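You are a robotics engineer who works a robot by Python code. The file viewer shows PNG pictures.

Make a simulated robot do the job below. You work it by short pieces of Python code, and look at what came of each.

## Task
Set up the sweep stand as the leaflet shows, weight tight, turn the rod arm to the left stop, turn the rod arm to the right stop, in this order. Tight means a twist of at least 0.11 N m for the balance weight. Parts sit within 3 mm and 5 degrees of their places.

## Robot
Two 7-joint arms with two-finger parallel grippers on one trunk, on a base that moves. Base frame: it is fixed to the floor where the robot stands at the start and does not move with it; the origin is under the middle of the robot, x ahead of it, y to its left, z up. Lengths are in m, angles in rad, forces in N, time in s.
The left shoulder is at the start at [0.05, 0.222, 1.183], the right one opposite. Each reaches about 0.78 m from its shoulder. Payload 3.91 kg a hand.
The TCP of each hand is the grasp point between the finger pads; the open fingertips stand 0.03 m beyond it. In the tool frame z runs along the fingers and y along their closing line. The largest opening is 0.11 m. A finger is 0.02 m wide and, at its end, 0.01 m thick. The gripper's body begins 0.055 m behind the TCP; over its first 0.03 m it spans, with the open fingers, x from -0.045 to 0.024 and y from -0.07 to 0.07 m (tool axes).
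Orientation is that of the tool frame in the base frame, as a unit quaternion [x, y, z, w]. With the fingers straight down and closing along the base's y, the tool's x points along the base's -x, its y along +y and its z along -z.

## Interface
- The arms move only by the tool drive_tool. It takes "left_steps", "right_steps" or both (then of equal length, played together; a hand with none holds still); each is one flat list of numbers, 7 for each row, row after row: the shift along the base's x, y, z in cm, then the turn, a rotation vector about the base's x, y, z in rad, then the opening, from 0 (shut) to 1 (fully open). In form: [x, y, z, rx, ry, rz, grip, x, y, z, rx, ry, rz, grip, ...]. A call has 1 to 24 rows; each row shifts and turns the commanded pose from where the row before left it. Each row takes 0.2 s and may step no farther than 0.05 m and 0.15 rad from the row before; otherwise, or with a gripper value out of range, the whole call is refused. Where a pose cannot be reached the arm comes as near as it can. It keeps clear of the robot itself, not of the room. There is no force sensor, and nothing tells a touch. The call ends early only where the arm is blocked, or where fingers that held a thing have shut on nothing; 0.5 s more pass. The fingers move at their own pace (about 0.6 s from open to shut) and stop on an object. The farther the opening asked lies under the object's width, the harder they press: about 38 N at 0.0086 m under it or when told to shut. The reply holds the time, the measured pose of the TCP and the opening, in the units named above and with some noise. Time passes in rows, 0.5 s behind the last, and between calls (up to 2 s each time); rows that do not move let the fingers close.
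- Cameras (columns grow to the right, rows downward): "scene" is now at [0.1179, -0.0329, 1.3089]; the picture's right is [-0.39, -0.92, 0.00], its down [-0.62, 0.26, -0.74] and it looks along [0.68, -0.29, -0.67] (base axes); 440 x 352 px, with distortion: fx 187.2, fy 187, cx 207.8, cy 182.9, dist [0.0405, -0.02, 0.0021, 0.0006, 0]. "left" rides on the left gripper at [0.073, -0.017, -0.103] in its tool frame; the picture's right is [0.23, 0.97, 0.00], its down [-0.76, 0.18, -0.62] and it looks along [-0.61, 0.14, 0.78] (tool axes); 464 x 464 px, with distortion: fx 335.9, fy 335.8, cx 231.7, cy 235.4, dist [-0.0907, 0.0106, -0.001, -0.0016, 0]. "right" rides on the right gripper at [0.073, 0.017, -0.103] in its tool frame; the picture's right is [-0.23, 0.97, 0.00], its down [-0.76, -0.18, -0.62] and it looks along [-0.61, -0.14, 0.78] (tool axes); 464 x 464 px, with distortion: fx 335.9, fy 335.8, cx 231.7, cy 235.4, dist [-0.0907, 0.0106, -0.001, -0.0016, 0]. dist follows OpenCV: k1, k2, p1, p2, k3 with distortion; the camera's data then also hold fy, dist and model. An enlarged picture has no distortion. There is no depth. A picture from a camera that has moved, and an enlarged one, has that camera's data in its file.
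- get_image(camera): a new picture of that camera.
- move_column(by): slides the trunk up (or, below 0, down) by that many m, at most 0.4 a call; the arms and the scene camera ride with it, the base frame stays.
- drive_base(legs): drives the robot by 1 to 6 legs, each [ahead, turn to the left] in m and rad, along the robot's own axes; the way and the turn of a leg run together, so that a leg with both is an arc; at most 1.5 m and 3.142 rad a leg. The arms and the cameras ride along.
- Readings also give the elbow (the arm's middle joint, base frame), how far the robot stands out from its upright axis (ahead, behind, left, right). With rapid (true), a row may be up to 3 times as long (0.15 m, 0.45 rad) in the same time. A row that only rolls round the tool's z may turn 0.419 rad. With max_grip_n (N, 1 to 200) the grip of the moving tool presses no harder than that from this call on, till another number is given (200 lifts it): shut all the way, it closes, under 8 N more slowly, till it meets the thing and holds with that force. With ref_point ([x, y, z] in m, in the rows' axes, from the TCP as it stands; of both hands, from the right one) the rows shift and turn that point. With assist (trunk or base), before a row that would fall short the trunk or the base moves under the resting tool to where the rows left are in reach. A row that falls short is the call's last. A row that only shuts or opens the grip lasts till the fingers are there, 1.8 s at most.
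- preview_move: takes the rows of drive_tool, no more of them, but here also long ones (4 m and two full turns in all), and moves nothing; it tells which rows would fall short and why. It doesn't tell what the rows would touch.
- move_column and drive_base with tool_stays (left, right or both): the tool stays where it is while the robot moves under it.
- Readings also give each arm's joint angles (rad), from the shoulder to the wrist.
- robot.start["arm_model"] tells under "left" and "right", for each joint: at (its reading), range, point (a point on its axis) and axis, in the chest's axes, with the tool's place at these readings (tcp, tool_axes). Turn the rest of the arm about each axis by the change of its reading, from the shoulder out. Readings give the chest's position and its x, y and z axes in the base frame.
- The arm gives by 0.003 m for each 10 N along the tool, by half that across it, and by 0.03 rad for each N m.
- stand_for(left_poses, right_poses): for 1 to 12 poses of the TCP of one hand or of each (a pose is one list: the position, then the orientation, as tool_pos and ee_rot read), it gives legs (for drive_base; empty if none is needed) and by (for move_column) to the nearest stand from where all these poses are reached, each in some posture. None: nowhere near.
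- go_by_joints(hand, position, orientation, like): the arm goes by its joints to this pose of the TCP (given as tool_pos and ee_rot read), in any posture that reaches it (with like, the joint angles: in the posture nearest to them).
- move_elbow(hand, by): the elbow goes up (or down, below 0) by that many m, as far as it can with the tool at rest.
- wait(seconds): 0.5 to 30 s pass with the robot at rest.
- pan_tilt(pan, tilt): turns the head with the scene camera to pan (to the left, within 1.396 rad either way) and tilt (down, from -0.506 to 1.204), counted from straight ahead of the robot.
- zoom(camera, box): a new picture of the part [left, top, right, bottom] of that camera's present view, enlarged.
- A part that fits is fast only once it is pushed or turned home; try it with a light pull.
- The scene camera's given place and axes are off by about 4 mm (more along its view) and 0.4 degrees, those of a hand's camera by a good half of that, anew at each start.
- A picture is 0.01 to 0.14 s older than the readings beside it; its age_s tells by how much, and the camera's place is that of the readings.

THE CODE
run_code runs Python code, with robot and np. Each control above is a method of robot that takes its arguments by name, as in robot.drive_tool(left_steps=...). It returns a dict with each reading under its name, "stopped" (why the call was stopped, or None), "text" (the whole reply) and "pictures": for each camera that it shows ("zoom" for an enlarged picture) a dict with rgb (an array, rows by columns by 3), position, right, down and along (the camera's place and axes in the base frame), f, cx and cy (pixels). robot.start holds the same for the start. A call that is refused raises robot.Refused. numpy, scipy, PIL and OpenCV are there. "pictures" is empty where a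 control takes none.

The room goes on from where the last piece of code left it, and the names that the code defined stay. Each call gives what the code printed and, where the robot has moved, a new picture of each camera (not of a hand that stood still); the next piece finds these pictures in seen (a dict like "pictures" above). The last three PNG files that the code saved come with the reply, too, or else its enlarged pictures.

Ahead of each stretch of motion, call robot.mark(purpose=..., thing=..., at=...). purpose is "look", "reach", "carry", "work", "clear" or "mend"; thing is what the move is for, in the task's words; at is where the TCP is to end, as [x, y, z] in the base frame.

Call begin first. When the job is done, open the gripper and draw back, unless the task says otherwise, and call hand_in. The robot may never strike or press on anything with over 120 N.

Request:
begin()

```text
The code runs in /workdir/runs/start0.
time_s: 0.0
left_tool_pos: [0.4034, -0.0087, 1.2256]
left_ee_rot: [-0.001, 1.0, -0.001, 0.0]
left_opening: 0.11
left_joint angles: [2.215, 0.162, -1.658, 1.353, 2.189, -1.724, 1.213]
left_elbow: [0.2873, 0.2497, 1.3576]
right_tool_pos: [0.2571, -0.3103, 1.1671]
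right_ee_rot: [-0.001, 1.0, 0.001, -0.001]
right_opening: 0.1099
right_joint angles: [0.079, 1.855, 0.522, 2.264, -0.953, 1.813, -2.306]
right_elbow: [0.062, -0.5071, 1.277]
trunk travel left (down, up): [-0.425, 0.058]
robot x, y, heading: [-0.0003, 0.003, -0.002]
stands out: [0.448, 0.293, 0.312, 0.576]
chest position: [0.0005, 0.0007, 1.1835]
chest axes: [[1.0, 0.0, 0.0], [0.0, 1.0, 0.0], [0.0, 0.0, 1.0]]
head pan, tilt: [-0.4, 0.733]
at 0 s; pictures: scene, right, left
```

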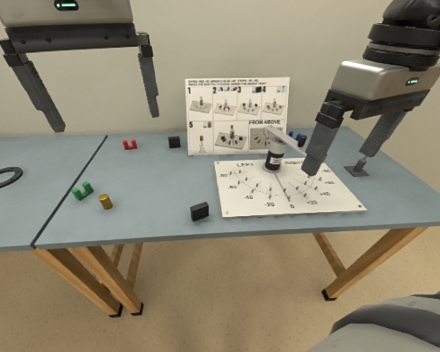

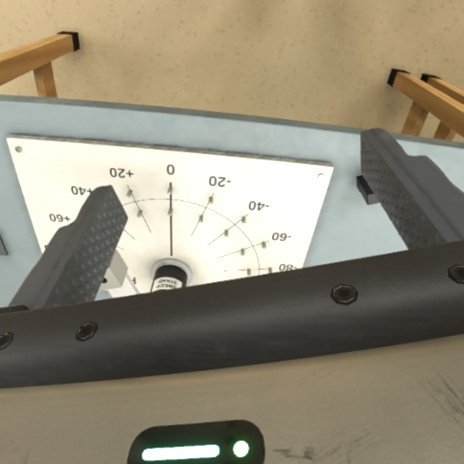

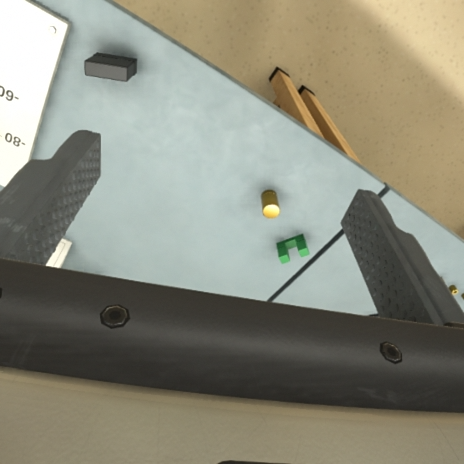

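```python
from PIL import Image
def save(p,name):
    Image.fromarray(p['rgb']).save(name)
r=robot.zoom(camera='scene',box=[180,70,300,166])
print(r['text']); p=r['pictures']['zoom']; print({k:v for k,v in p.items() if k!='rgb'}, p['rgb'].shape)
save(p,'leaf.png')
r=robot.zoom(camera='scene',box=[205,110,380,230]); save(r['pictures']['zoom'],'stand.png')
r=robot.zoom(camera='scene',box=[50,110,220,240]); save(r['pictures']['zoom'],'parts.png')
print(robot.start.keys())
```

```text
3.68 times; it has an f, cx and cy of its own
{'position': array([ 0.1179, -0.0329,  1.3089]), 'right': array([-0.3892, -0.9211,  0.    ]), 'down': array([-0.6163,  0.2604, -0.7432]), 'along': array([ 0.6846, -0.2893, -0.6691]), 'f': 689.8, 'cx': 102.8, 'cy': 412.6, 'age_s': 0.111} (351, 440, 3)
dict_keys(['stopped', 'text', 'time_s', 'left_tool_pos', 'left_ee_rot', 'left_opening', 'left_joint angles', 'left_elbow', 'right_tool_pos', 'right_ee_rot', 'right_opening', 'right_joint angles', 'right_elbow', 'trunk travel left (down, up)', 'robot x, y, heading', 'stands out', 'chest position', 'chest axes', 'head pan, tilt', 'pictures', 'arm_model'])
at 0 s; pictures: leaf.png, stand.png, parts.png
```

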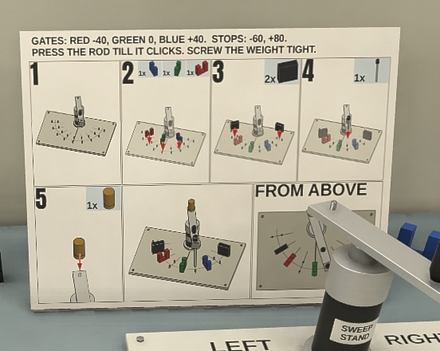

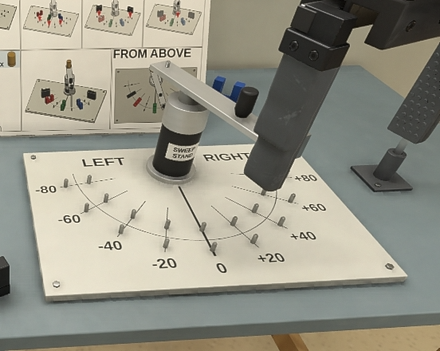

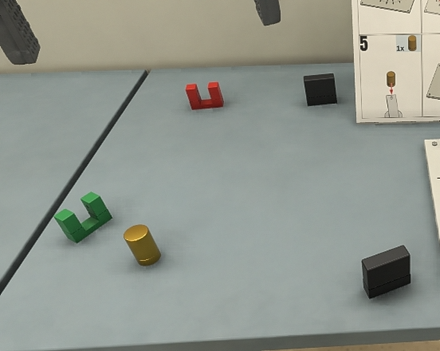

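```python
def Z(cam,box,name=None,scale=2):
    r=robot.zoom(camera=cam,box=list(box)); p=r['pictures']['zoom']
    if name:
        im=Image.fromarray(p['rgb']); im=im.resize((im.width*scale,im.height*scale),Image.BICUBIC); im.save(name)
    return p
Z('scene',[184,74,244,122],'a.png');Z('scene',[234,74,294,122],'b.png');Z('scene',[184,114,254,160],'c.png')
print(robot.start['arm_model'])
```

```text
{'left': {'at': [2.21482, 0.16266, -1.65806, 1.35333, 2.18829, -1.72404, 1.21265], 'range': [[-1.15192, 2.96706], [-0.40143, 2.56563], [-2.56563, 2.56563], [0.03491, 2.51327], [-2.86234, 2.86234], [-2.00713, 2.00713], [-3.00197, 3.00197]], 'point': [[0.05, 0.1578, 0.0], [0.05, 0.2222, 0.0], [0.1205, 0.2367, 0.0529], [0.2885, 0.2508, 0.1769], [0.3351, 0.1729, 0.2026], [0.4031, -0.0082, 0.2328], [0.4032, -0.0083, 0.1778]], 'axis': [[0.0, -1.0, 0.0], [-0.6004, 0.0, 0.7997], [-0.7891, -0.162, -0.5925], [0.5869, 0.0859, -0.8051], [-0.3473, 0.925, -0.1544], [-0.9362, -0.3516, -0.0008], [-0.0013, 0.0014, 1.0]], 'slides': [False, False, False, False, False, False, False], 'tcp': [0.4034, -0.0085, 0.0428], 'tool_axes': [[-1.0, -0.0011, -0.0013], [-0.0011, 1.0, -0.0014], [0.0013, -0.0014, -1.0]]}, 'right': {'at': [0.07802, 1.85459, 0.5222, 2.26456, -0.95208, 1.81392, -2.30488], 'range': [[-1.15192, 2.96706], [-0.40143, 2.56563], [-2.56563, 2.56563], [0.03491, 2.51327], [-2.86234, 2.86234], [-2.00713, 2.00713], [-3.00197, 3.00197]], 'point': [[0.05, -0.1578, 0.0], [0.05, -0.2222, 0.0], [0.0481, -0.3079, 0.0249], [0.06, -0.5051, 0.094], [0.1302, -0.4516, 0.1274], [0.2574, -0.3104, 0.1745], [0.2574, -0.3104, 0.1195]], 'axis': [[0.0, -1.0, 0.0], [-0.997, 0.0, -0.0779], [-0.0218, -0.96, 0.2792], [-0.5621, 0.2427, 0.7906], [0.6496, 0.7212, 0.2405], [-0.743, 0.6693, -0.0002], [-0.0001, -0.0003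, -1.0]], 'slides': [False, False, False, False, False, False, False], 'tcp': [0.2574, -0.3105, -0.0155], 'tool_axes': [[-1.0, -0.0007, 0.0001], [-0.0007, 1.0, -0.0003], [-0.0001, -0.0003, -1.0]]}}
at 0 s; pictures: a.png, b.png, c.png
```

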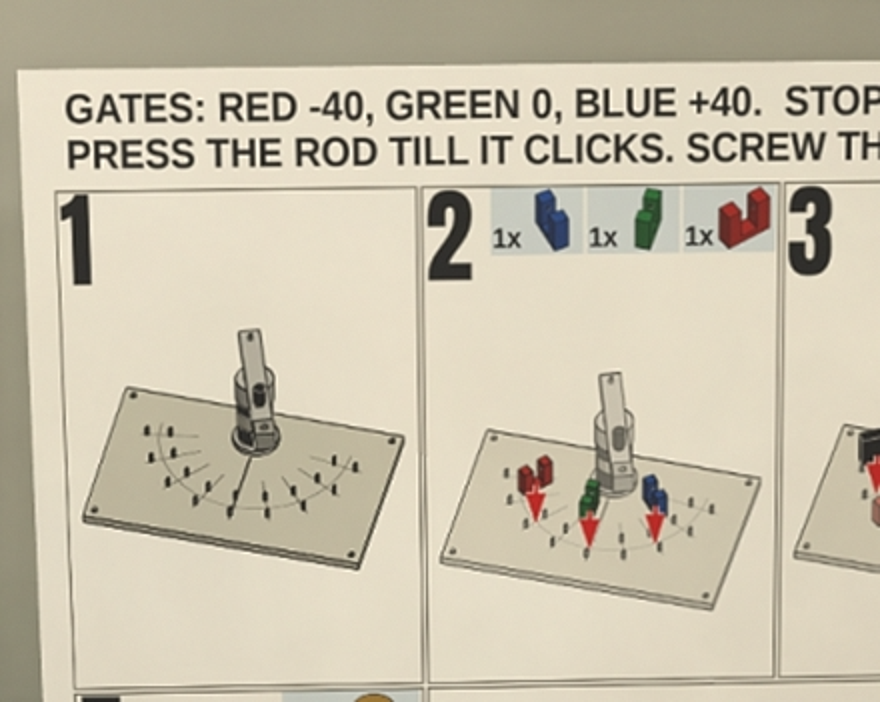

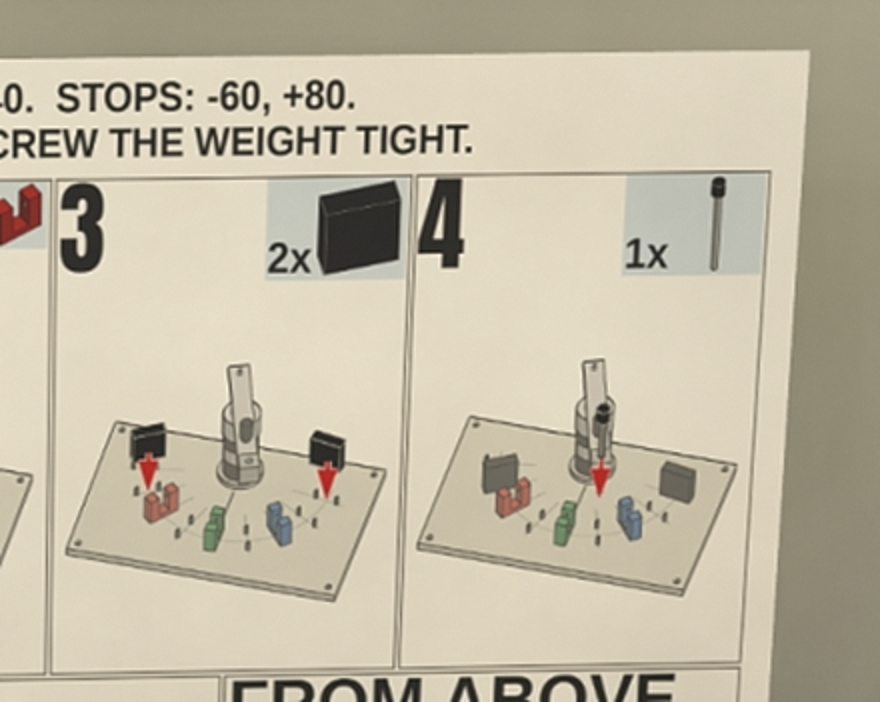

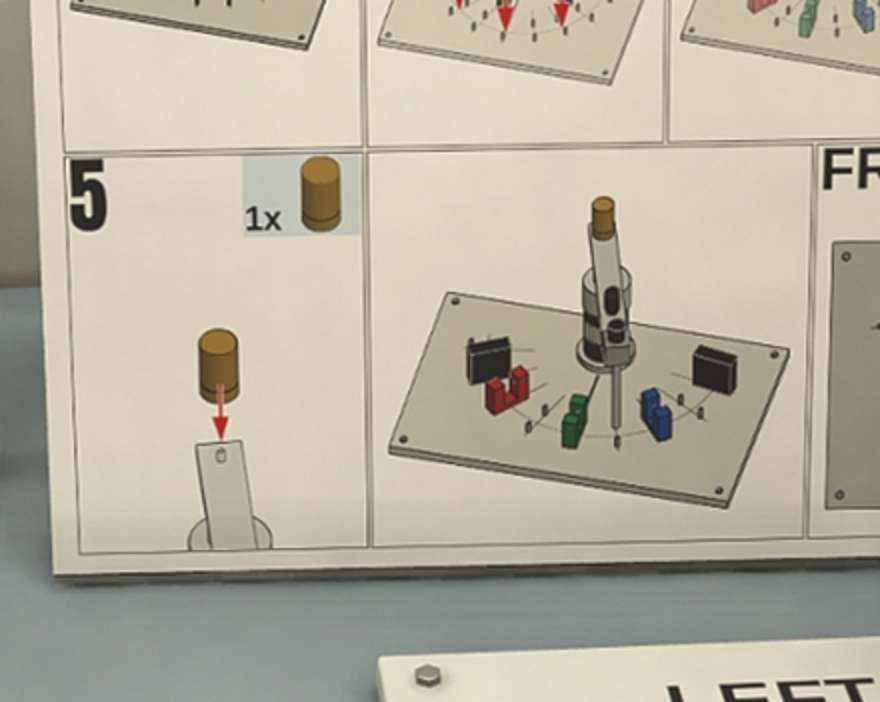

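```python
Z('scene',[244,114,314,170],'a.png');Z('scene',[325,130,395,186],'b.png');Z('scene',[0,0,440,352],'c.png')
```

```text
at 0 s; pictures: a.png, b.png, c.png
```

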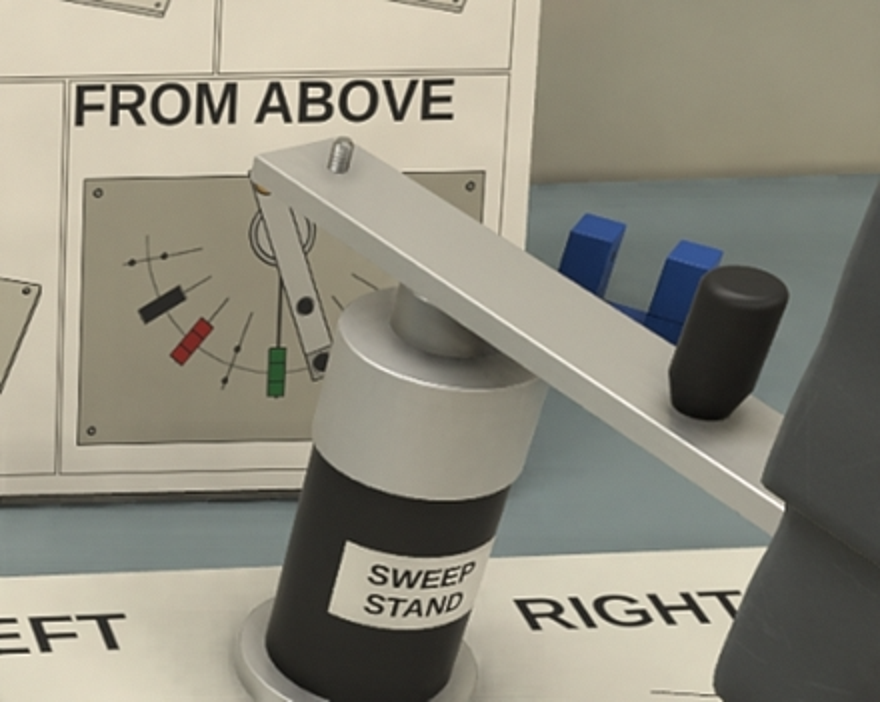

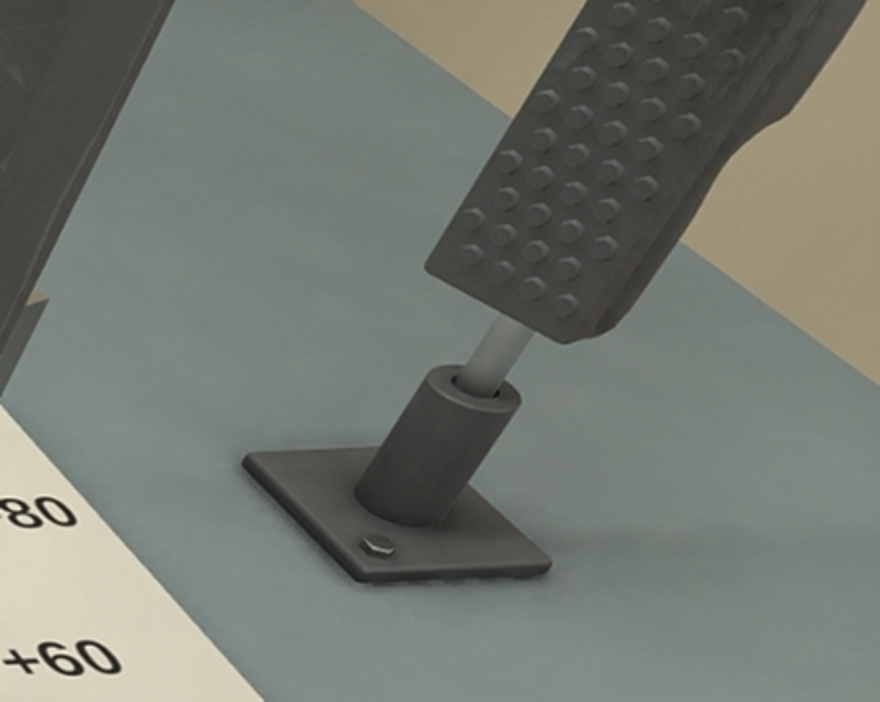

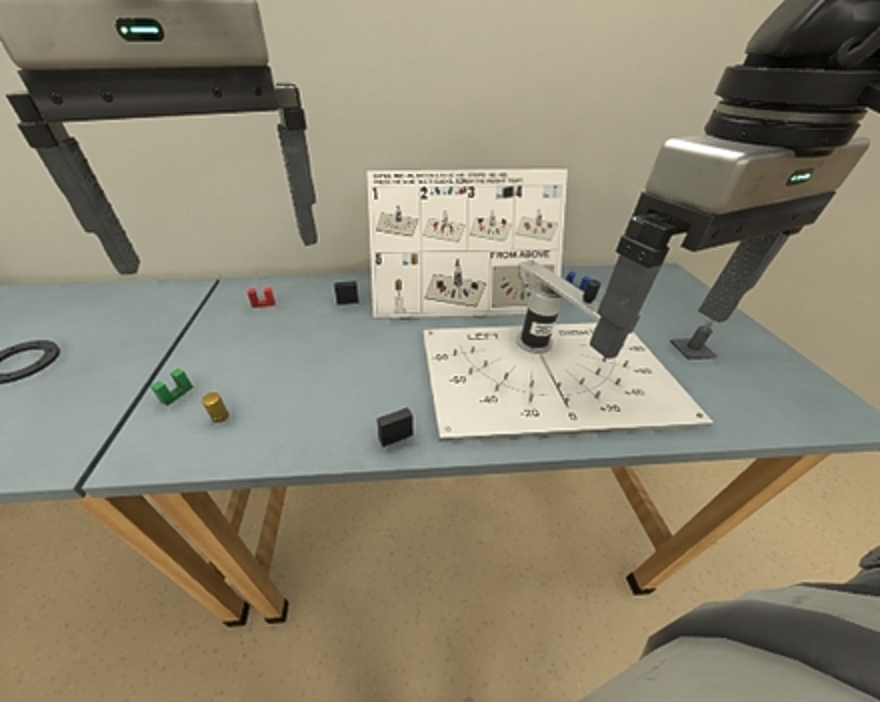

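```python
import cv2
from scipy.spatial.transform import Rotation as Rot
def ray(p,u,v):
    if p.get('dist') is not None:
        K=np.array([[p['f'],0,p['cx']],[0,p.get('fy',p['f']),p['cy']],[0,0,1]])
        x,y=cv2.undistortPoints(np.array([[[u,v]]],float),K,np.array(p['dist'],float))[0,0]
    else:
        x=(u-p['cx'])/p['f']; y=(v-p['cy'])/p['f']
    d=np.array(p['along'])+x*np.array(p['right'])+y*np.array(p['down'])
    return np.array(p['position'],float), d/np.linalg.norm(d)
def proj(p,X):
    X=np.atleast_2d(X)-np.array(p['position'])
    c=np.stack([X@p['right'],X@p['down'],X@p['along']],1)
    if p.get('dist') is not None:
        K=np.array([[p['f'],0,p['cx']],[0,p.get('fy',p['f']),p['cy']],[0,0,1]])
        return cv2.projectPoints(c,np.zeros(3),np.zeros(3),K,np.array(p['dist'],float))[0][:,0]
    return np.stack([p['cx']+p['f']*c[:,0]/c[:,2],p['cy']+p['f']*c[:,1]/c[:,2]],1)
def onz(p,u,v,z):
    o,d=ray(p,u,v); return o+d*(z-o[2])/d[2]
def tri(*obs):
    A=np.zeros((3,3));b=np.zeros(3);R=[]
    for p,u,v in obs:
        o,d=ray(p,u,v);M=np.eye(3)-np.outer(d,d);A+=M;b+=M@o;R.append((o,M))
    X=np.linalg.solve(A,b)
    return X,[float(np.linalg.norm(M@(X-o))) for o,M in R]
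np.set_printoptions(precision=4,suppress=True,linewidth=150)
S0=robot.start['pictures']
for k,p in S0.items(): print(k,{a:b for a,b in p.items() if a!='rgb'})
zr1=Z('right',[0,110,180,290],'a.png');zr2=Z('right',[160,110,340,290],'b.png');zs1=Z('scene',[205,130,375,230],'c.png')
print(zr1['rgb'].shape,zs1['rgb'].shape)
```

```text
scene {'position': array([ 0.1179, -0.0329,  1.3089]), 'right': array([-0.3892, -0.9211,  0.    ]), 'down': array([-0.6163,  0.2604, -0.7432]), 'along': array([ 0.6846, -0.2893, -0.6691]), 'f': 187.2, 'cx': 207.8, 'cy': 182.9, 'fy': 187.0, 'dist': array([ 0.0405, -0.02  ,  0.0021,  0.0006,  0.    ]), 'model': 'radial', 'age_s': 0.111}
right {'position': array([ 0.1845, -0.2945,  1.2707]), 'right': array([ 0.2259,  0.9741, -0.0005]), 'down': array([ 0.762 , -0.1764,  0.6231]), 'along': array([ 0.607 , -0.141 , -0.7821]), 'f': 335.9, 'cx': 231.7, 'cy': 235.4, 'fy': 335.8, 'dist': array([-0.0907,  0.0106, -0.001 , -0.0016,  0.    ]), 'model': 'radial', 'age_s': 0.095}
left {'position': array([ 0.3314, -0.0249,  1.3281]), 'right': array([-0.2289,  0.9734, -0.0008]), 'down': array([0.7609, 0.1795, 0.6236]), 'along': array([ 0.6072,  0.1421, -0.7817]), 'f': 335.9, 'cx': 231.7, 'cy': 235.4, 'fy': 335.8, 'dist': array([-0.0907,  0.0106, -0.001 , -0.0016,  0.    ]), 'model': 'radial', 'age_s': 0.097}
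(464, 464, 3) (351, 440, 3)
at 0 s; pictures: a.png, b.png, c.png
```

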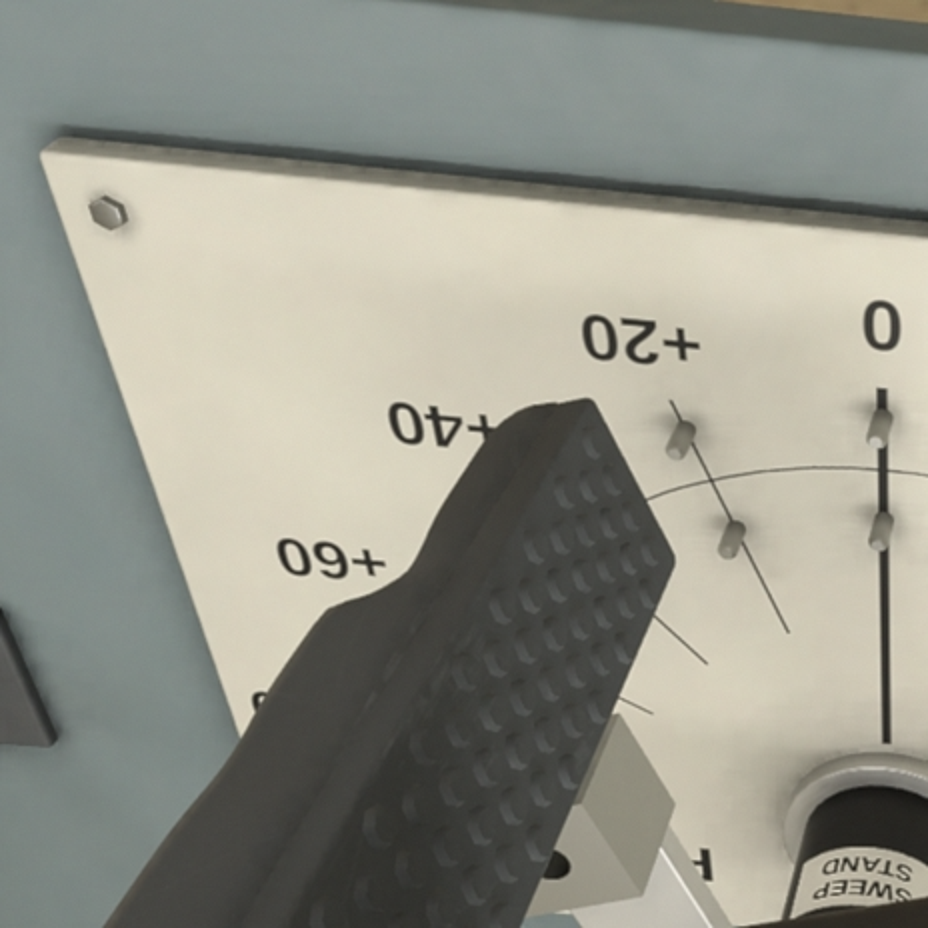

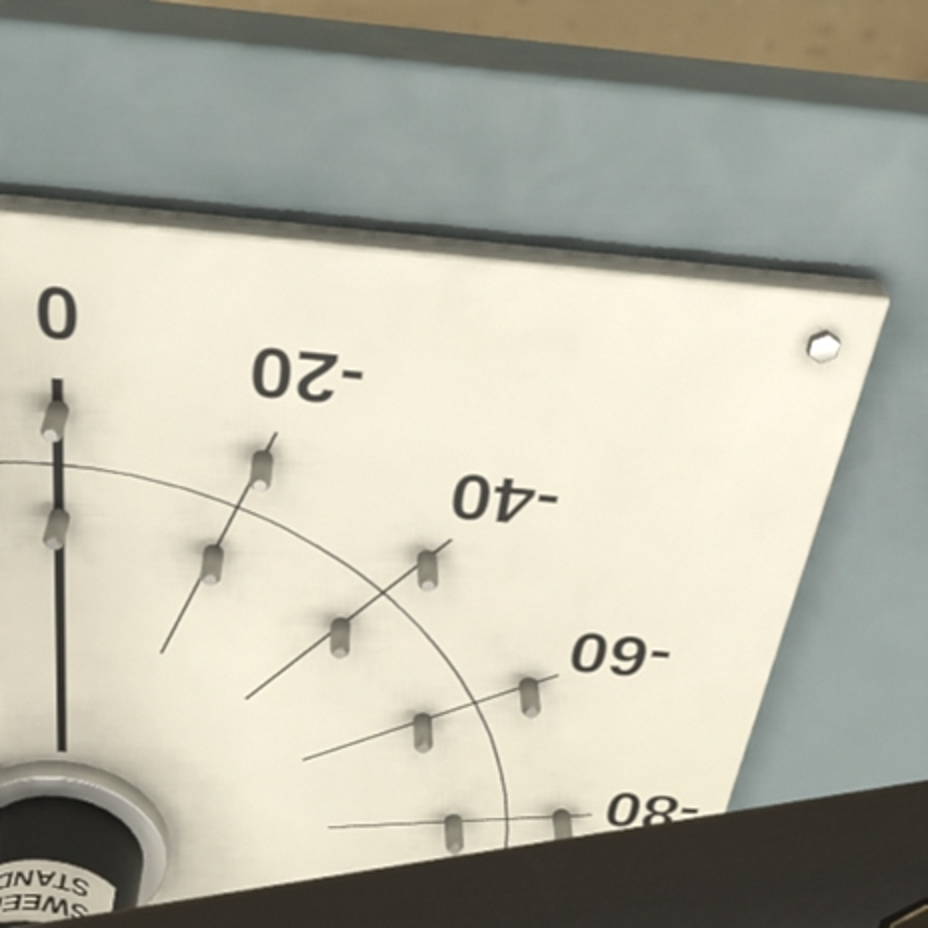

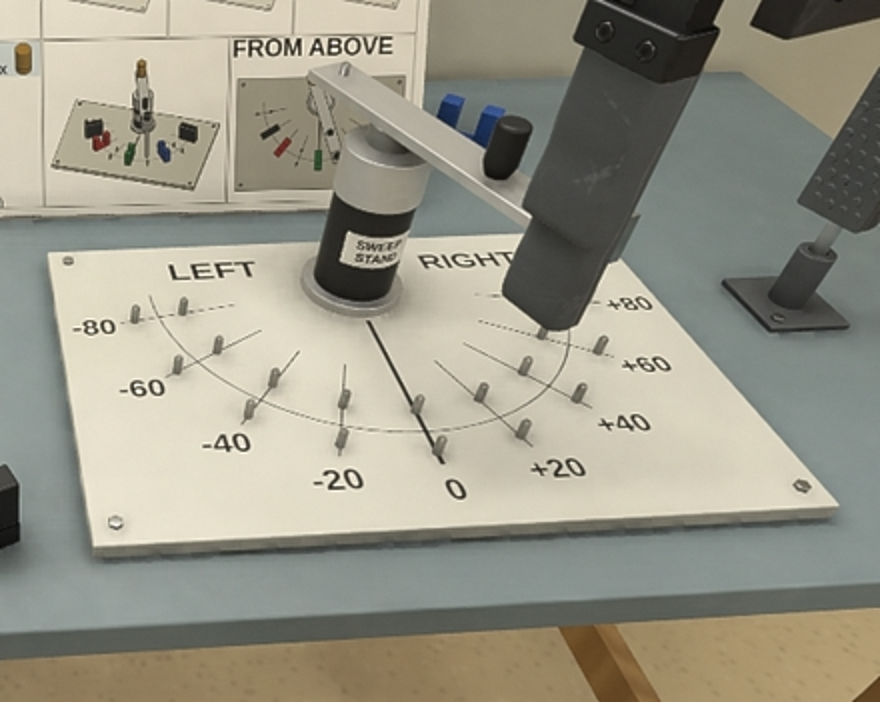

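```python
def h(p,u,v,s=2): return (p,(u+.5)/s-.5,(v+.5)/s-.5)
pts={'cornerFR':[h(zr1,41,154),h(zs1,838,506)],
'cornerFL':[h(zr2,889,299),h(zs1,93,548)],
'boltFR':[h(zr1,107,213),h(zs1,802,485)],
'boltFL':[h(zr2,823,347),h(zs1,115,521)],
'0out':[h(zr2,57,379),h(zs1,443,463)],
'0in':[h(zr2,62,750),h(zs1,369,321)],
'0arc':[h(zr2,58,465),h(zs1,426,431)],
'-20in':[h(zr2,161,653),h(zs1,345,364)],
'-40in':[h(zr2,246,698),h(zs1,299,351)],
'-60in':[h(zr2,303,760),h(zs1,262,330)],
'-80in':[h(zr2,328,827),h(zs1,234,305)],
'20in':[h(zr1,789,633),h(zs1,435,361)],
'-20arc':[h(zr2,238,508),h(zs1,342,425)],
}
for k,o in pts.items(): print(k,*tri(*o))
zl1=Z('left',[230,170,330,270],'a.png');zl2=Z('left',[20,0,160,140],'b.png');zs2=Z('scene',[60,165,130,221],'c.png')
```

```text
cornerFR [ 0.2748 -0.6163  0.8661] [8.740388365267447e-05, 8.740388365269952e-05]
cornerFL [ 0.4176 -0.2072  0.8624] [0.0001765786563228136, 0.00017657865632284936]
boltFR [ 0.2918 -0.6062  0.8707] [0.00023774881662802657, 0.00023774881662808736]
boltFL [ 0.4265 -0.2256  0.8664] [0.0008302143193868552, 0.0008302143193867765]
0out [ 0.3892 -0.4281  0.8667] [0.000703653072293899, 0.0007036530722938422]
0in [ 0.5163 -0.4716  0.8676] [0.00044427984924967986, 0.00044427984924939775]
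0arc [ 0.4153 -0.4372  0.8662] [0.0005010259371052035, 0.0005010259371052498]
-20in [ 0.4867 -0.4294  0.8661] [0.0005185153130469095, 0.0005185153130471281]
-40in [ 0.5102 -0.4091  0.8658] [0.000491188110523422, 0.0004911881105235261]
-60in [ 0.5389 -0.3981  0.8662] [0.0002524600904221818, 0.0002524600904219512]
-80in [ 0.5744 -0.3986  0.8619] [0.0005692562300578181, 0.0005692562300574903]
20in [ 0.4655 -0.4865  0.8669] [0.0001549916435885065, 0.0001549916435886219]
-20arc [ 0.44   -0.3918  0.8667] [0.0002112629210844505, 0.00021126292108446153]
at 0 s; pictures: a.png, b.png, c.png
```

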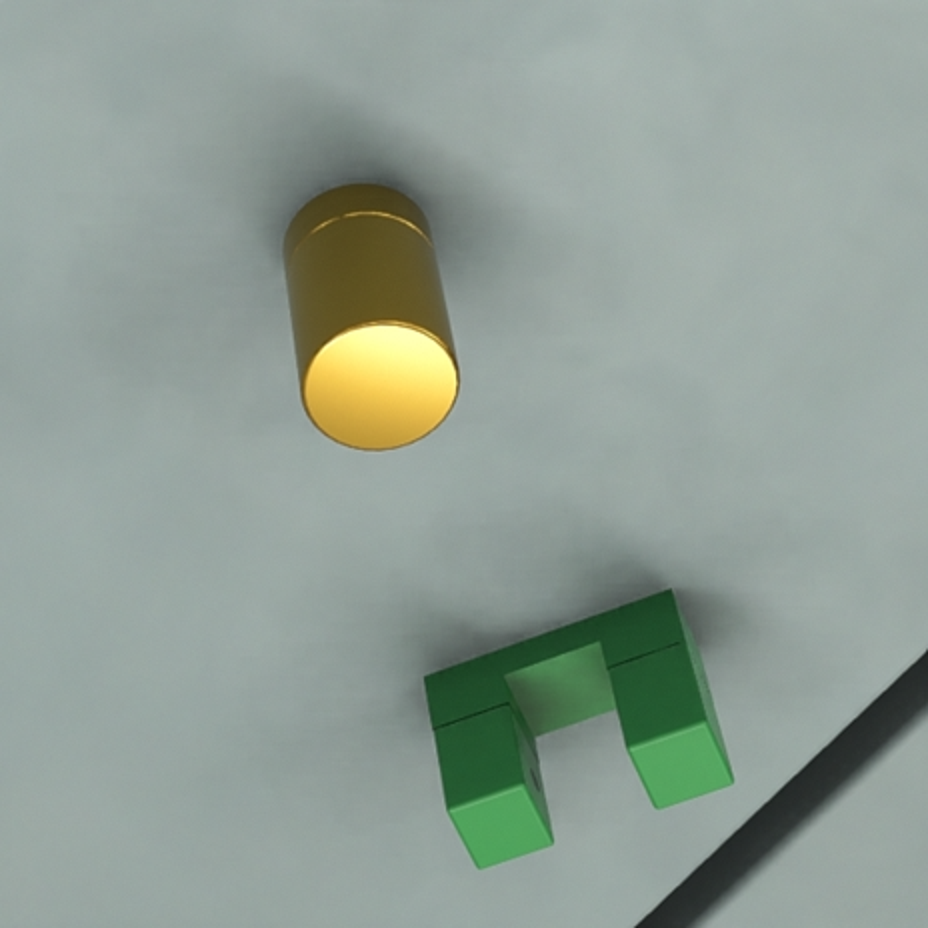

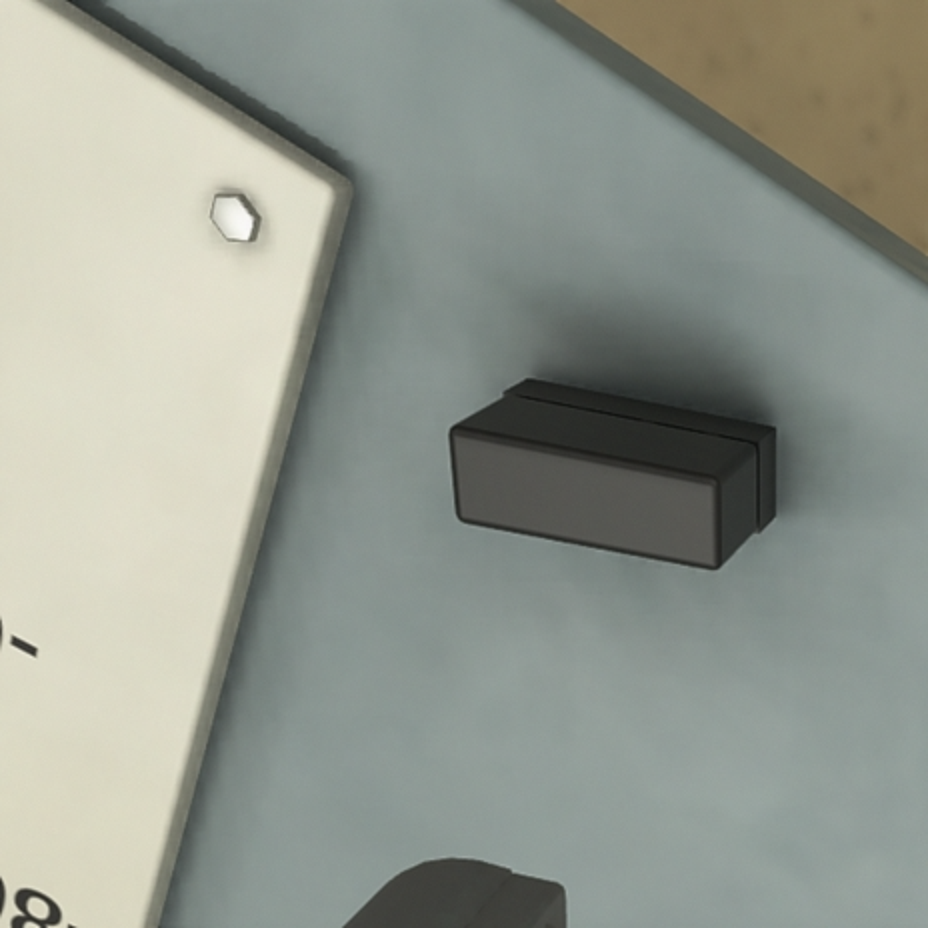

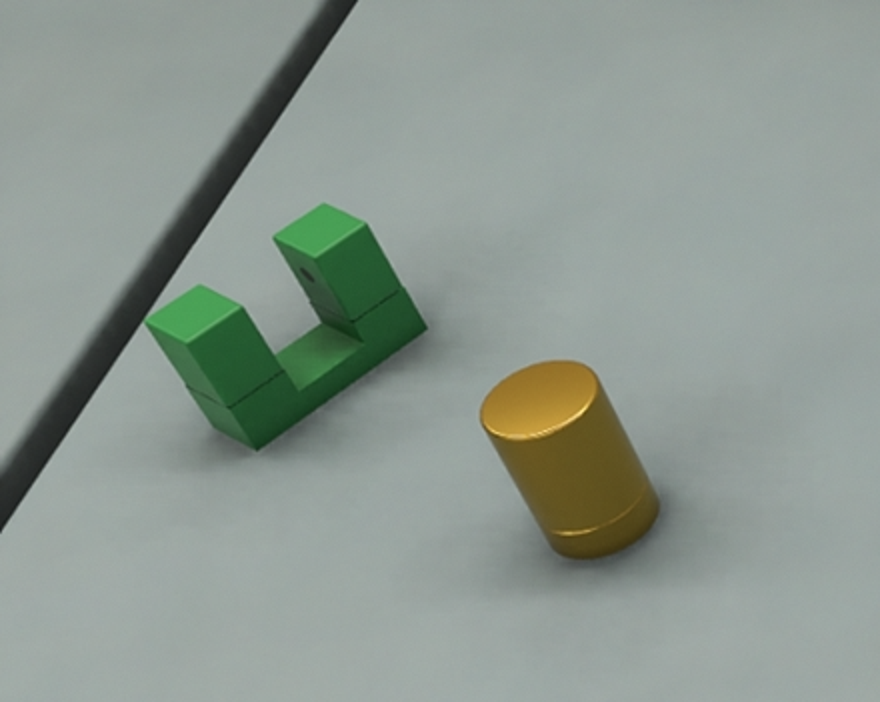

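```python
pts={'gb1':[h(zl1,424,678),h(zs2,428,328)],'gb2':[h(zl1,672,589),h(zs2,258,451)],
'a1':[h(zl1,448,808),h(zs2,366,223)],'a2':[h(zl1,524,785),h(zs2,315,257)],'a3':[h(zl1,554,845),h(zs2,273,237)],'a4':[h(zl1,479,869),h(zs2,324,204)],
'b1':[h(zl1,629,747),h(zs2,242,307)],'b2':[h(zl1,705,720),h(zs2,187,343)],'b3':[h(zl1,735,782),h(zs2,145,321)],'b4':[h(zl1,658,809),h(zs2,199,285)],
'wtop':[h(zl1,380,386),h(zs2,540,400)],'boltFL':[h(zl2,235,217),h(zr2,823,347),h(zs1,115,521)],'boltFL2':[h(zl2,235,217),h(zr2,823,347)]}
for k,o in pts.items(): print(k,*tri(*o))
zs3=Z('scene',[115,120,185,176],'a.png');zs4=Z('scene',[170,185,240,241],'b.png');zr3=Z('right',[310,130,410,230],'c.png')
```

```text
gb1 [0.7024 0.1471 0.8491] [0.0001340376696420181, 0.0001340376696420106]
gb2 [0.6689 0.1874 0.8494] [8.488000815287157e-05, 8.48800081530338e-05]
a1 [0.7014 0.1473 0.8892] [0.00020584925354618237, 0.00020584925354610122]
a2 [0.6929 0.1597 0.8885] [1.136084327065088e-05, 1.13608432705865e-05]
a3 [0.7073 0.1709 0.8876] [6.994961536107651e-05, 6.994961536113449e-05]
a4 [0.7171 0.159  0.8872] [0.00011664085877697428, 0.00011664085877684061]
b1 [0.6791 0.1758 0.8887] [1.7218728157000098e-06, 1.7218728155846708e-06]
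b2 [0.6689 0.1871 0.8894] [9.724894216348226e-05, 9.72489421636069e-05]
b3 [0.6823 0.1981 0.8892] [0.00021171116366200418, 0.00021171116366216803]
b4 [0.693  0.1869 0.8884] [4.036964395180181e-05, 4.036964395182162e-05]
wtop [0.6074 0.1037 0.894 ] [0.00028692930775827194, 0.00028692930775830273]
boltFL [ 0.4248 -0.2261  0.8694] [0.0017701564292819977, 0.0009475282194235925, 0.00184914491758981]
boltFL2 [ 0.424  -0.2269  0.8706] [0.0009634161989988736, 0.0009634161989989621]
at 0 s; pictures: a.png, b.png, c.png
```

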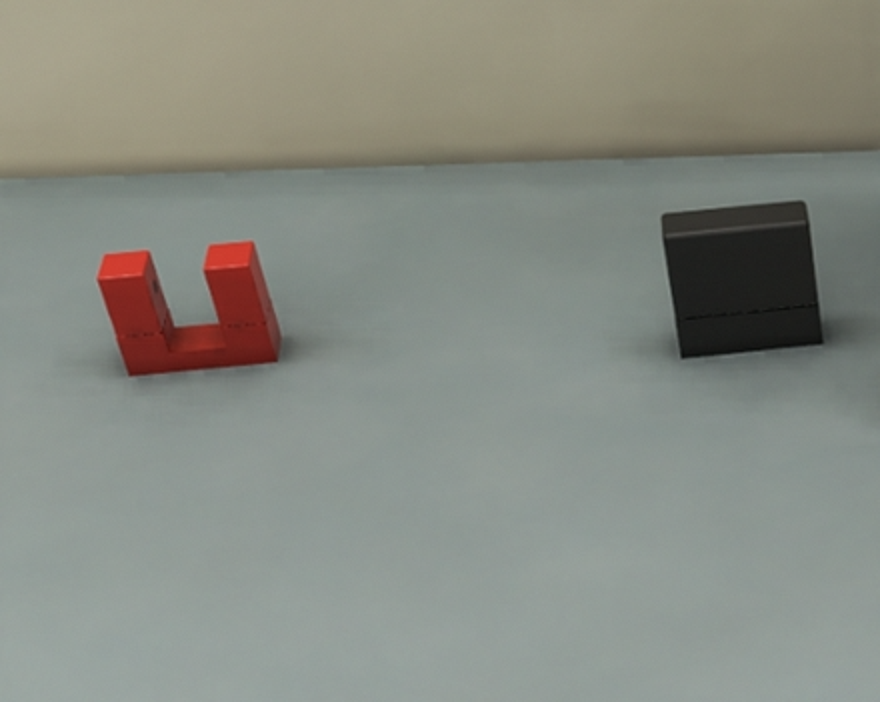

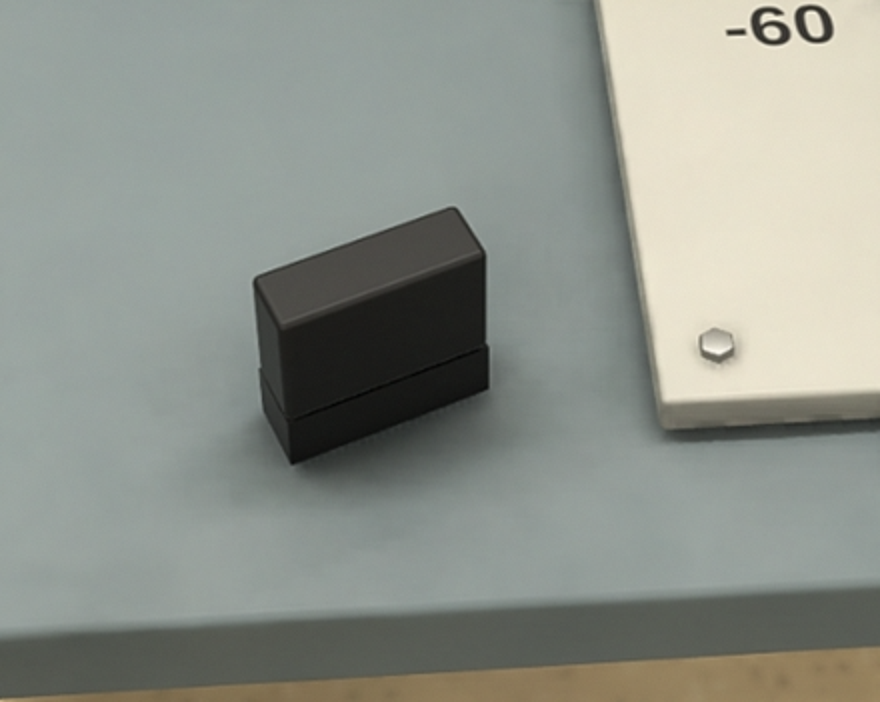

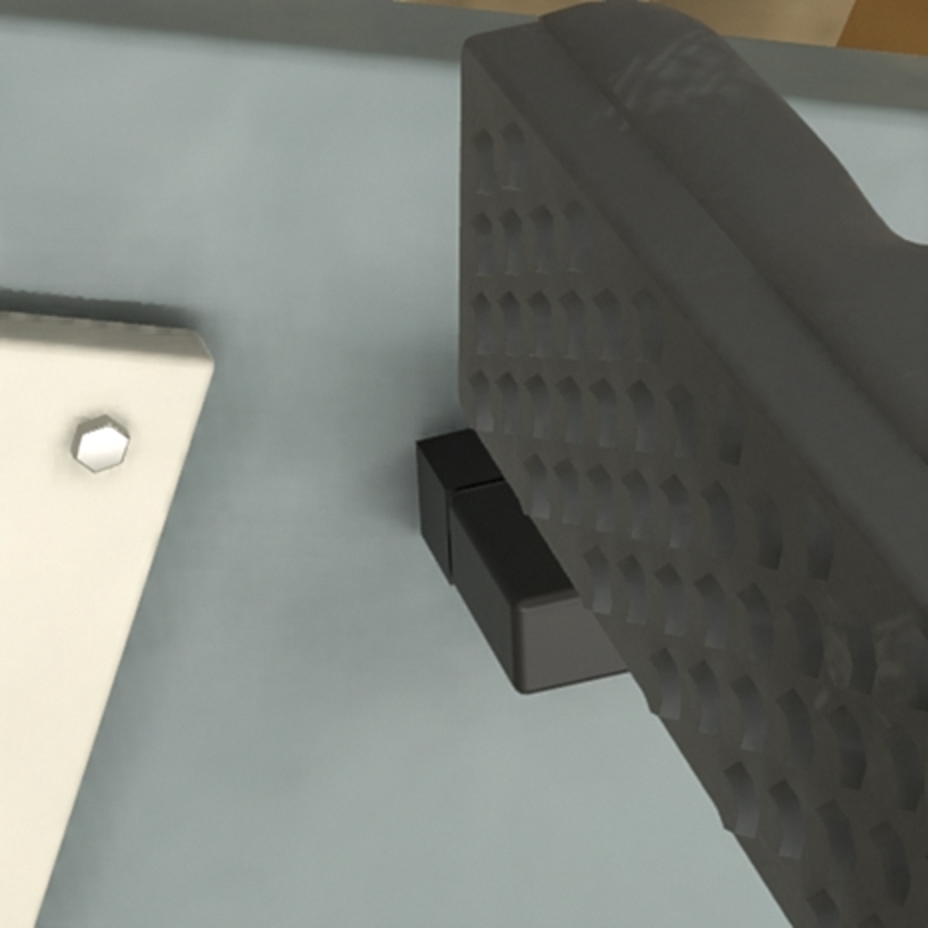

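```python
zt=0.858
def oz(p,u,v,z,s=2): return onz(*h(p,u,v,s),z)
print('red',oz(zs3,129,376,zt),oz(zs3,277,362,zt))
print('stopfar',oz(zs3,681,358,zt),oz(zs3,823,344,zt))
print('stopnear',oz(zs4,292,464,zt),oz(zs4,490,389,zt),oz(zl2,776,428,zt),oz(zl2,527,378,zt))
for o in ([h(zs4,283,327),h(zl2,719,479)],[h(zs4,486,251),h(zl2,450,430),h(zr3,517,603)],[h(zs4,454,207),h(zl2,457,519),h(zr3,521,692)],[h(zs4,253,280),h(zl2,719,570)],[h(zs4,490,389),h(zl2,527,378),h(zr3,416,441)]): print(tri(*o))
print('green',oz(zl1,424,678,zt),oz(zl1,672,589,zt),oz(zs2,428,328,zt),oz(zs2,258,451,zt))
zs5=Z('scene',[244,114,314,170]);zs6=Z('scene',[325,130,395,186]);zs0=Z('scene',[0,0,440,352])
print('blue tops',[oz(zs5,u,v,zt+.04) for u,v in [(570,233),(612,238),(627,222),(585,214),(663,260),(708,266),(723,249),(680,240)]])
print('holder',[oz(zs6,u,v,zt+.004) for u,v in [(242,455),(358,573),(553,562)]])
print('board',[oz(zs1,u,v,.866) for u,v in [(48,252),(93,548),(838,506),(352,285)]])
print('leaflet',oz(zs0,374,318,zt),oz(zs5,0,497,zt),oz(zs5,300,492,zt))
print('table front',oz(zs0,85,489,zt),oz(zs0,879,444,zt),'back',oz(zs0,220,279,zt),oz(zs0,680,264,zt),'right',oz(zs0,879,421,zt))
print('legs floor',oz(zs0,277,620,0),oz(zs0,640,592,0))
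o,d=ray(*h(zs0,367,169)); L=oz(zs0,374,318,zt); print('leaflet top',o+d*np.linalg.norm((L-o)[:2])/np.linalg.norm(d[:2]))
o,d=ray(*h(zs0,568,169)); print(o,d)
```

```text
red [0.9246 0.0251 0.858 ] [ 0.9137 -0.0247  0.858 ]
stopfar [ 0.8599 -0.1589  0.858 ] [ 0.8492 -0.2087  0.858 ]
stopnear [ 0.4392 -0.1224  0.858 ] [ 0.4414 -0.1734  0.858 ] [ 0.441  -0.1247  0.858 ] [ 0.4435 -0.1764  0.858 ]
(array([ 0.4418, -0.1245,  0.9042]), [0.0007599406346601997, 0.000759940634660173])
(array([ 0.4443, -0.1746,  0.9042]), [0.0011214257253096141, 0.0015776969077017024, 0.0010949234124839843])
(array([ 0.4603, -0.1737,  0.9039]), [0.0014799131985310018, 0.0020214103774060604, 0.0008811264637633357])
(array([ 0.4594, -0.1239,  0.9018]), [0.0013211745963336943, 0.0013211745963336635])
(array([ 0.4432, -0.1753,  0.8559]), [0.0012473603513674387, 0.0017585042685614395, 0.0006687613760769387])
green [0.6955 0.1437 0.858 ] [0.6629 0.1837 0.858 ] [0.6911 0.1437 0.858 ] [0.6586 0.1832 0.858 ]
blue tops [array([ 0.7139, -0.6942,  0.898 ]), array([ 0.7047, -0.7058,  0.898 ]), array([ 0.7126, -0.7198,  0.898 ]), array([ 0.7238, -0.7098,  0.898 ]), array([ 0.684 , -0.7111,  0.898 ]), array([ 0.6741, -0.7229,  0.898 ]), array([ 0.6821, -0.7374,  0.898 ]), array([ 0.6937, -0.7279,  0.898 ])]
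holder [array([ 0.4591, -0.7515,  0.862 ]), array([ 0.4048, -0.7325,  0.862 ]), array([ 0.386 , -0.7902,  0.862 ])]
board [array([ 0.6827, -0.2992,  0.866 ]), array([ 0.4155, -0.2058,  0.866 ]), array([ 0.2747, -0.6165,  0.866 ]), array([ 0.5575, -0.4884,  0.866 ])]
leaflet [ 0.7761 -0.2209  0.858 ] [ 0.6939 -0.444   0.858 ] [ 0.6562 -0.5415  0.858 ]
table front [0.5321 0.2766 0.858 ] [ 0.1506 -0.8196  0.858 ] back [1.1041 0.0898 0.858 ] [ 0.7005 -1.0888  0.858 ] right [ 0.1755 -0.8774  0.858 ]
legs floor [0.5695 0.2231 0.    ] [ 0.193  -0.8647  0.    ]
leaflet top [ 0.7737 -0.2292  1.1546]
[ 0.1179 -0.0329  1.3089] [ 0.7031 -0.6804 -0.2069]
at 0 s; pictures: 020_zoom.png, 021_zoom.png, 022_zoom.png
```

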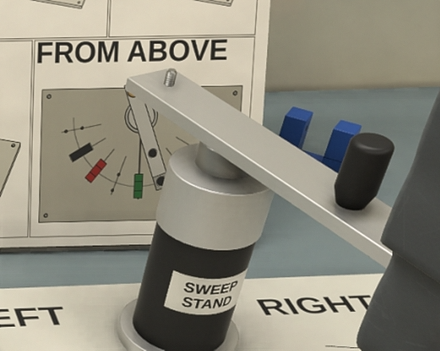

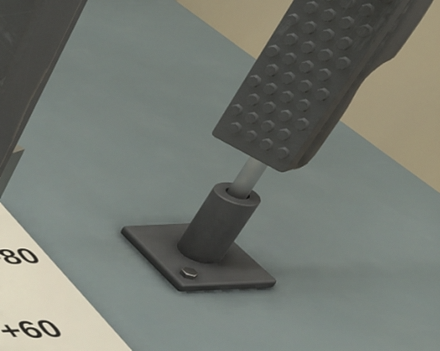

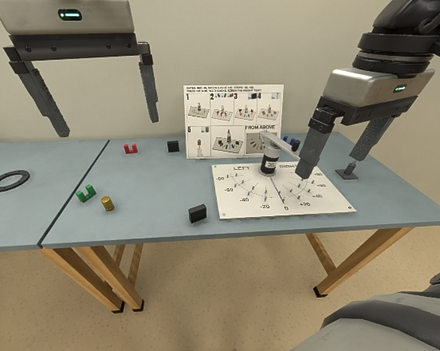

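```python
robot.mark(purpose='look',thing='room between the base and the table',at=list(robot.start['left_tool_pos']))
r=robot.pan_tilt(pan=-0.25,tilt=1.1); print(r['text'])
zs7=Z('scene',[0,0,440,352],'a.png')
```

```text
time_s: 1.2
left_tool_pos: [0.4034, -0.0086, 1.2256]
left_ee_rot: [-0.001, 1.0, -0.001, 0.0]
left_opening: 0.11
left_joint angles: [2.215, 0.162, -1.658, 1.353, 2.189, -1.724, 1.213]
left_elbow: [0.2873, 0.2497, 1.3576]
right_tool_pos: [0.2571, -0.3103, 1.1671]
right_ee_rot: [-0.001, 1.0, 0.001, -0.001]
right_opening: 0.1099
right_joint angles: [0.079, 1.855, 0.522, 2.264, -0.953, 1.813, -2.306]
right_elbow: [0.062, -0.5071, 1.277]
trunk travel left (down, up): [-0.425, 0.058]
robot x, y, heading: [-0.0003, 0.003, -0.002]
stands out: [0.448, 0.293, 0.312, 0.576]
chest position: [0.0005, 0.0007, 1.1835]
chest axes: [[1.0, 0.0, 0.0], [0.0, 1.0, 0.0], [0.0, 0.0, 1.0]]
head pan, tilt: [-0.251, 1.098]
at 1 s; pictures: scene, a.png
```

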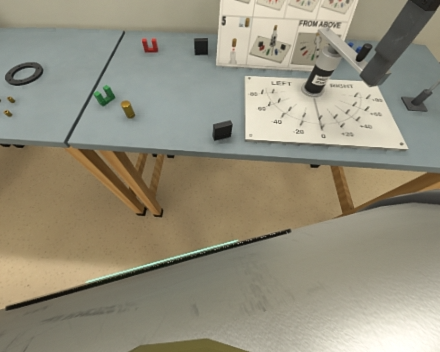

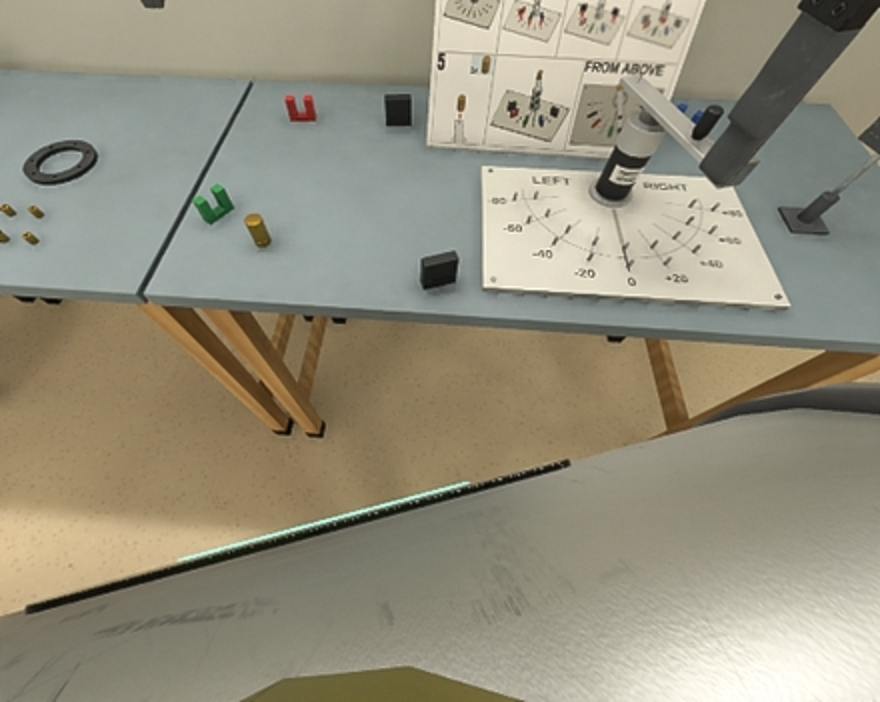

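```python
for uv in [(27,607),(570,460),(300,533)]: 
    o,d=ray(*h(zs7,*uv)); print(o,d,d[0]/-d[2])
o,d=ray(*h(zs0,470,698)); print(o,d,d[0]/-d[2])
zs8=Z('scene',[295,20,395,100],'a.png');zs9=Z('scene',[360,55,440,119],'b.png');zs10=Z('scene',[240,55,400,183],'c.png')
dn=[0,1,0,0]
for nm,L,R in [('red',[[.928,-.002,.9]+dn],None),('red+stop',[[.928,-.002,.9]+dn,[.863,-.186,.9]+dn,[.48,-.36,.9]+dn],None),('blue',None,[[.70,-.716,.9]+dn])]:
    kw={}
    if L: kw['left_poses']=L
    if R: kw['right_poses']=R
    print(nm,robot.stand_for(**kw)['text'])
```

```text
[ 0.1018 -0.0158  1.2815] [ 0.0901  0.663  -0.7432] 0.1212309557555758
[ 0.1018 -0.0158  1.2815] [ 0.1089 -0.4321 -0.8952] 0.12164720452522582
[ 0.1018 -0.0158  1.2815] [ 0.1169  0.2489 -0.9614] 0.12164032766380839
[ 0.1179 -0.0329  1.3089] [ 0.0492 -0.1505 -0.9874] 0.04980393329319489
red legs: [[0.225, 0.0], [0.0, -1.047]]
by: -0.1
red+stop legs: [[0.225, 0.0], [0.0, -1.047]]
by: -0.1
blue legs: [[0.0, -1.405], [0.4562, 0.0], [0.0, 1.929]]
by: -0.1
at 1 s; pictures: scene, a.png, b.png, c.png
```

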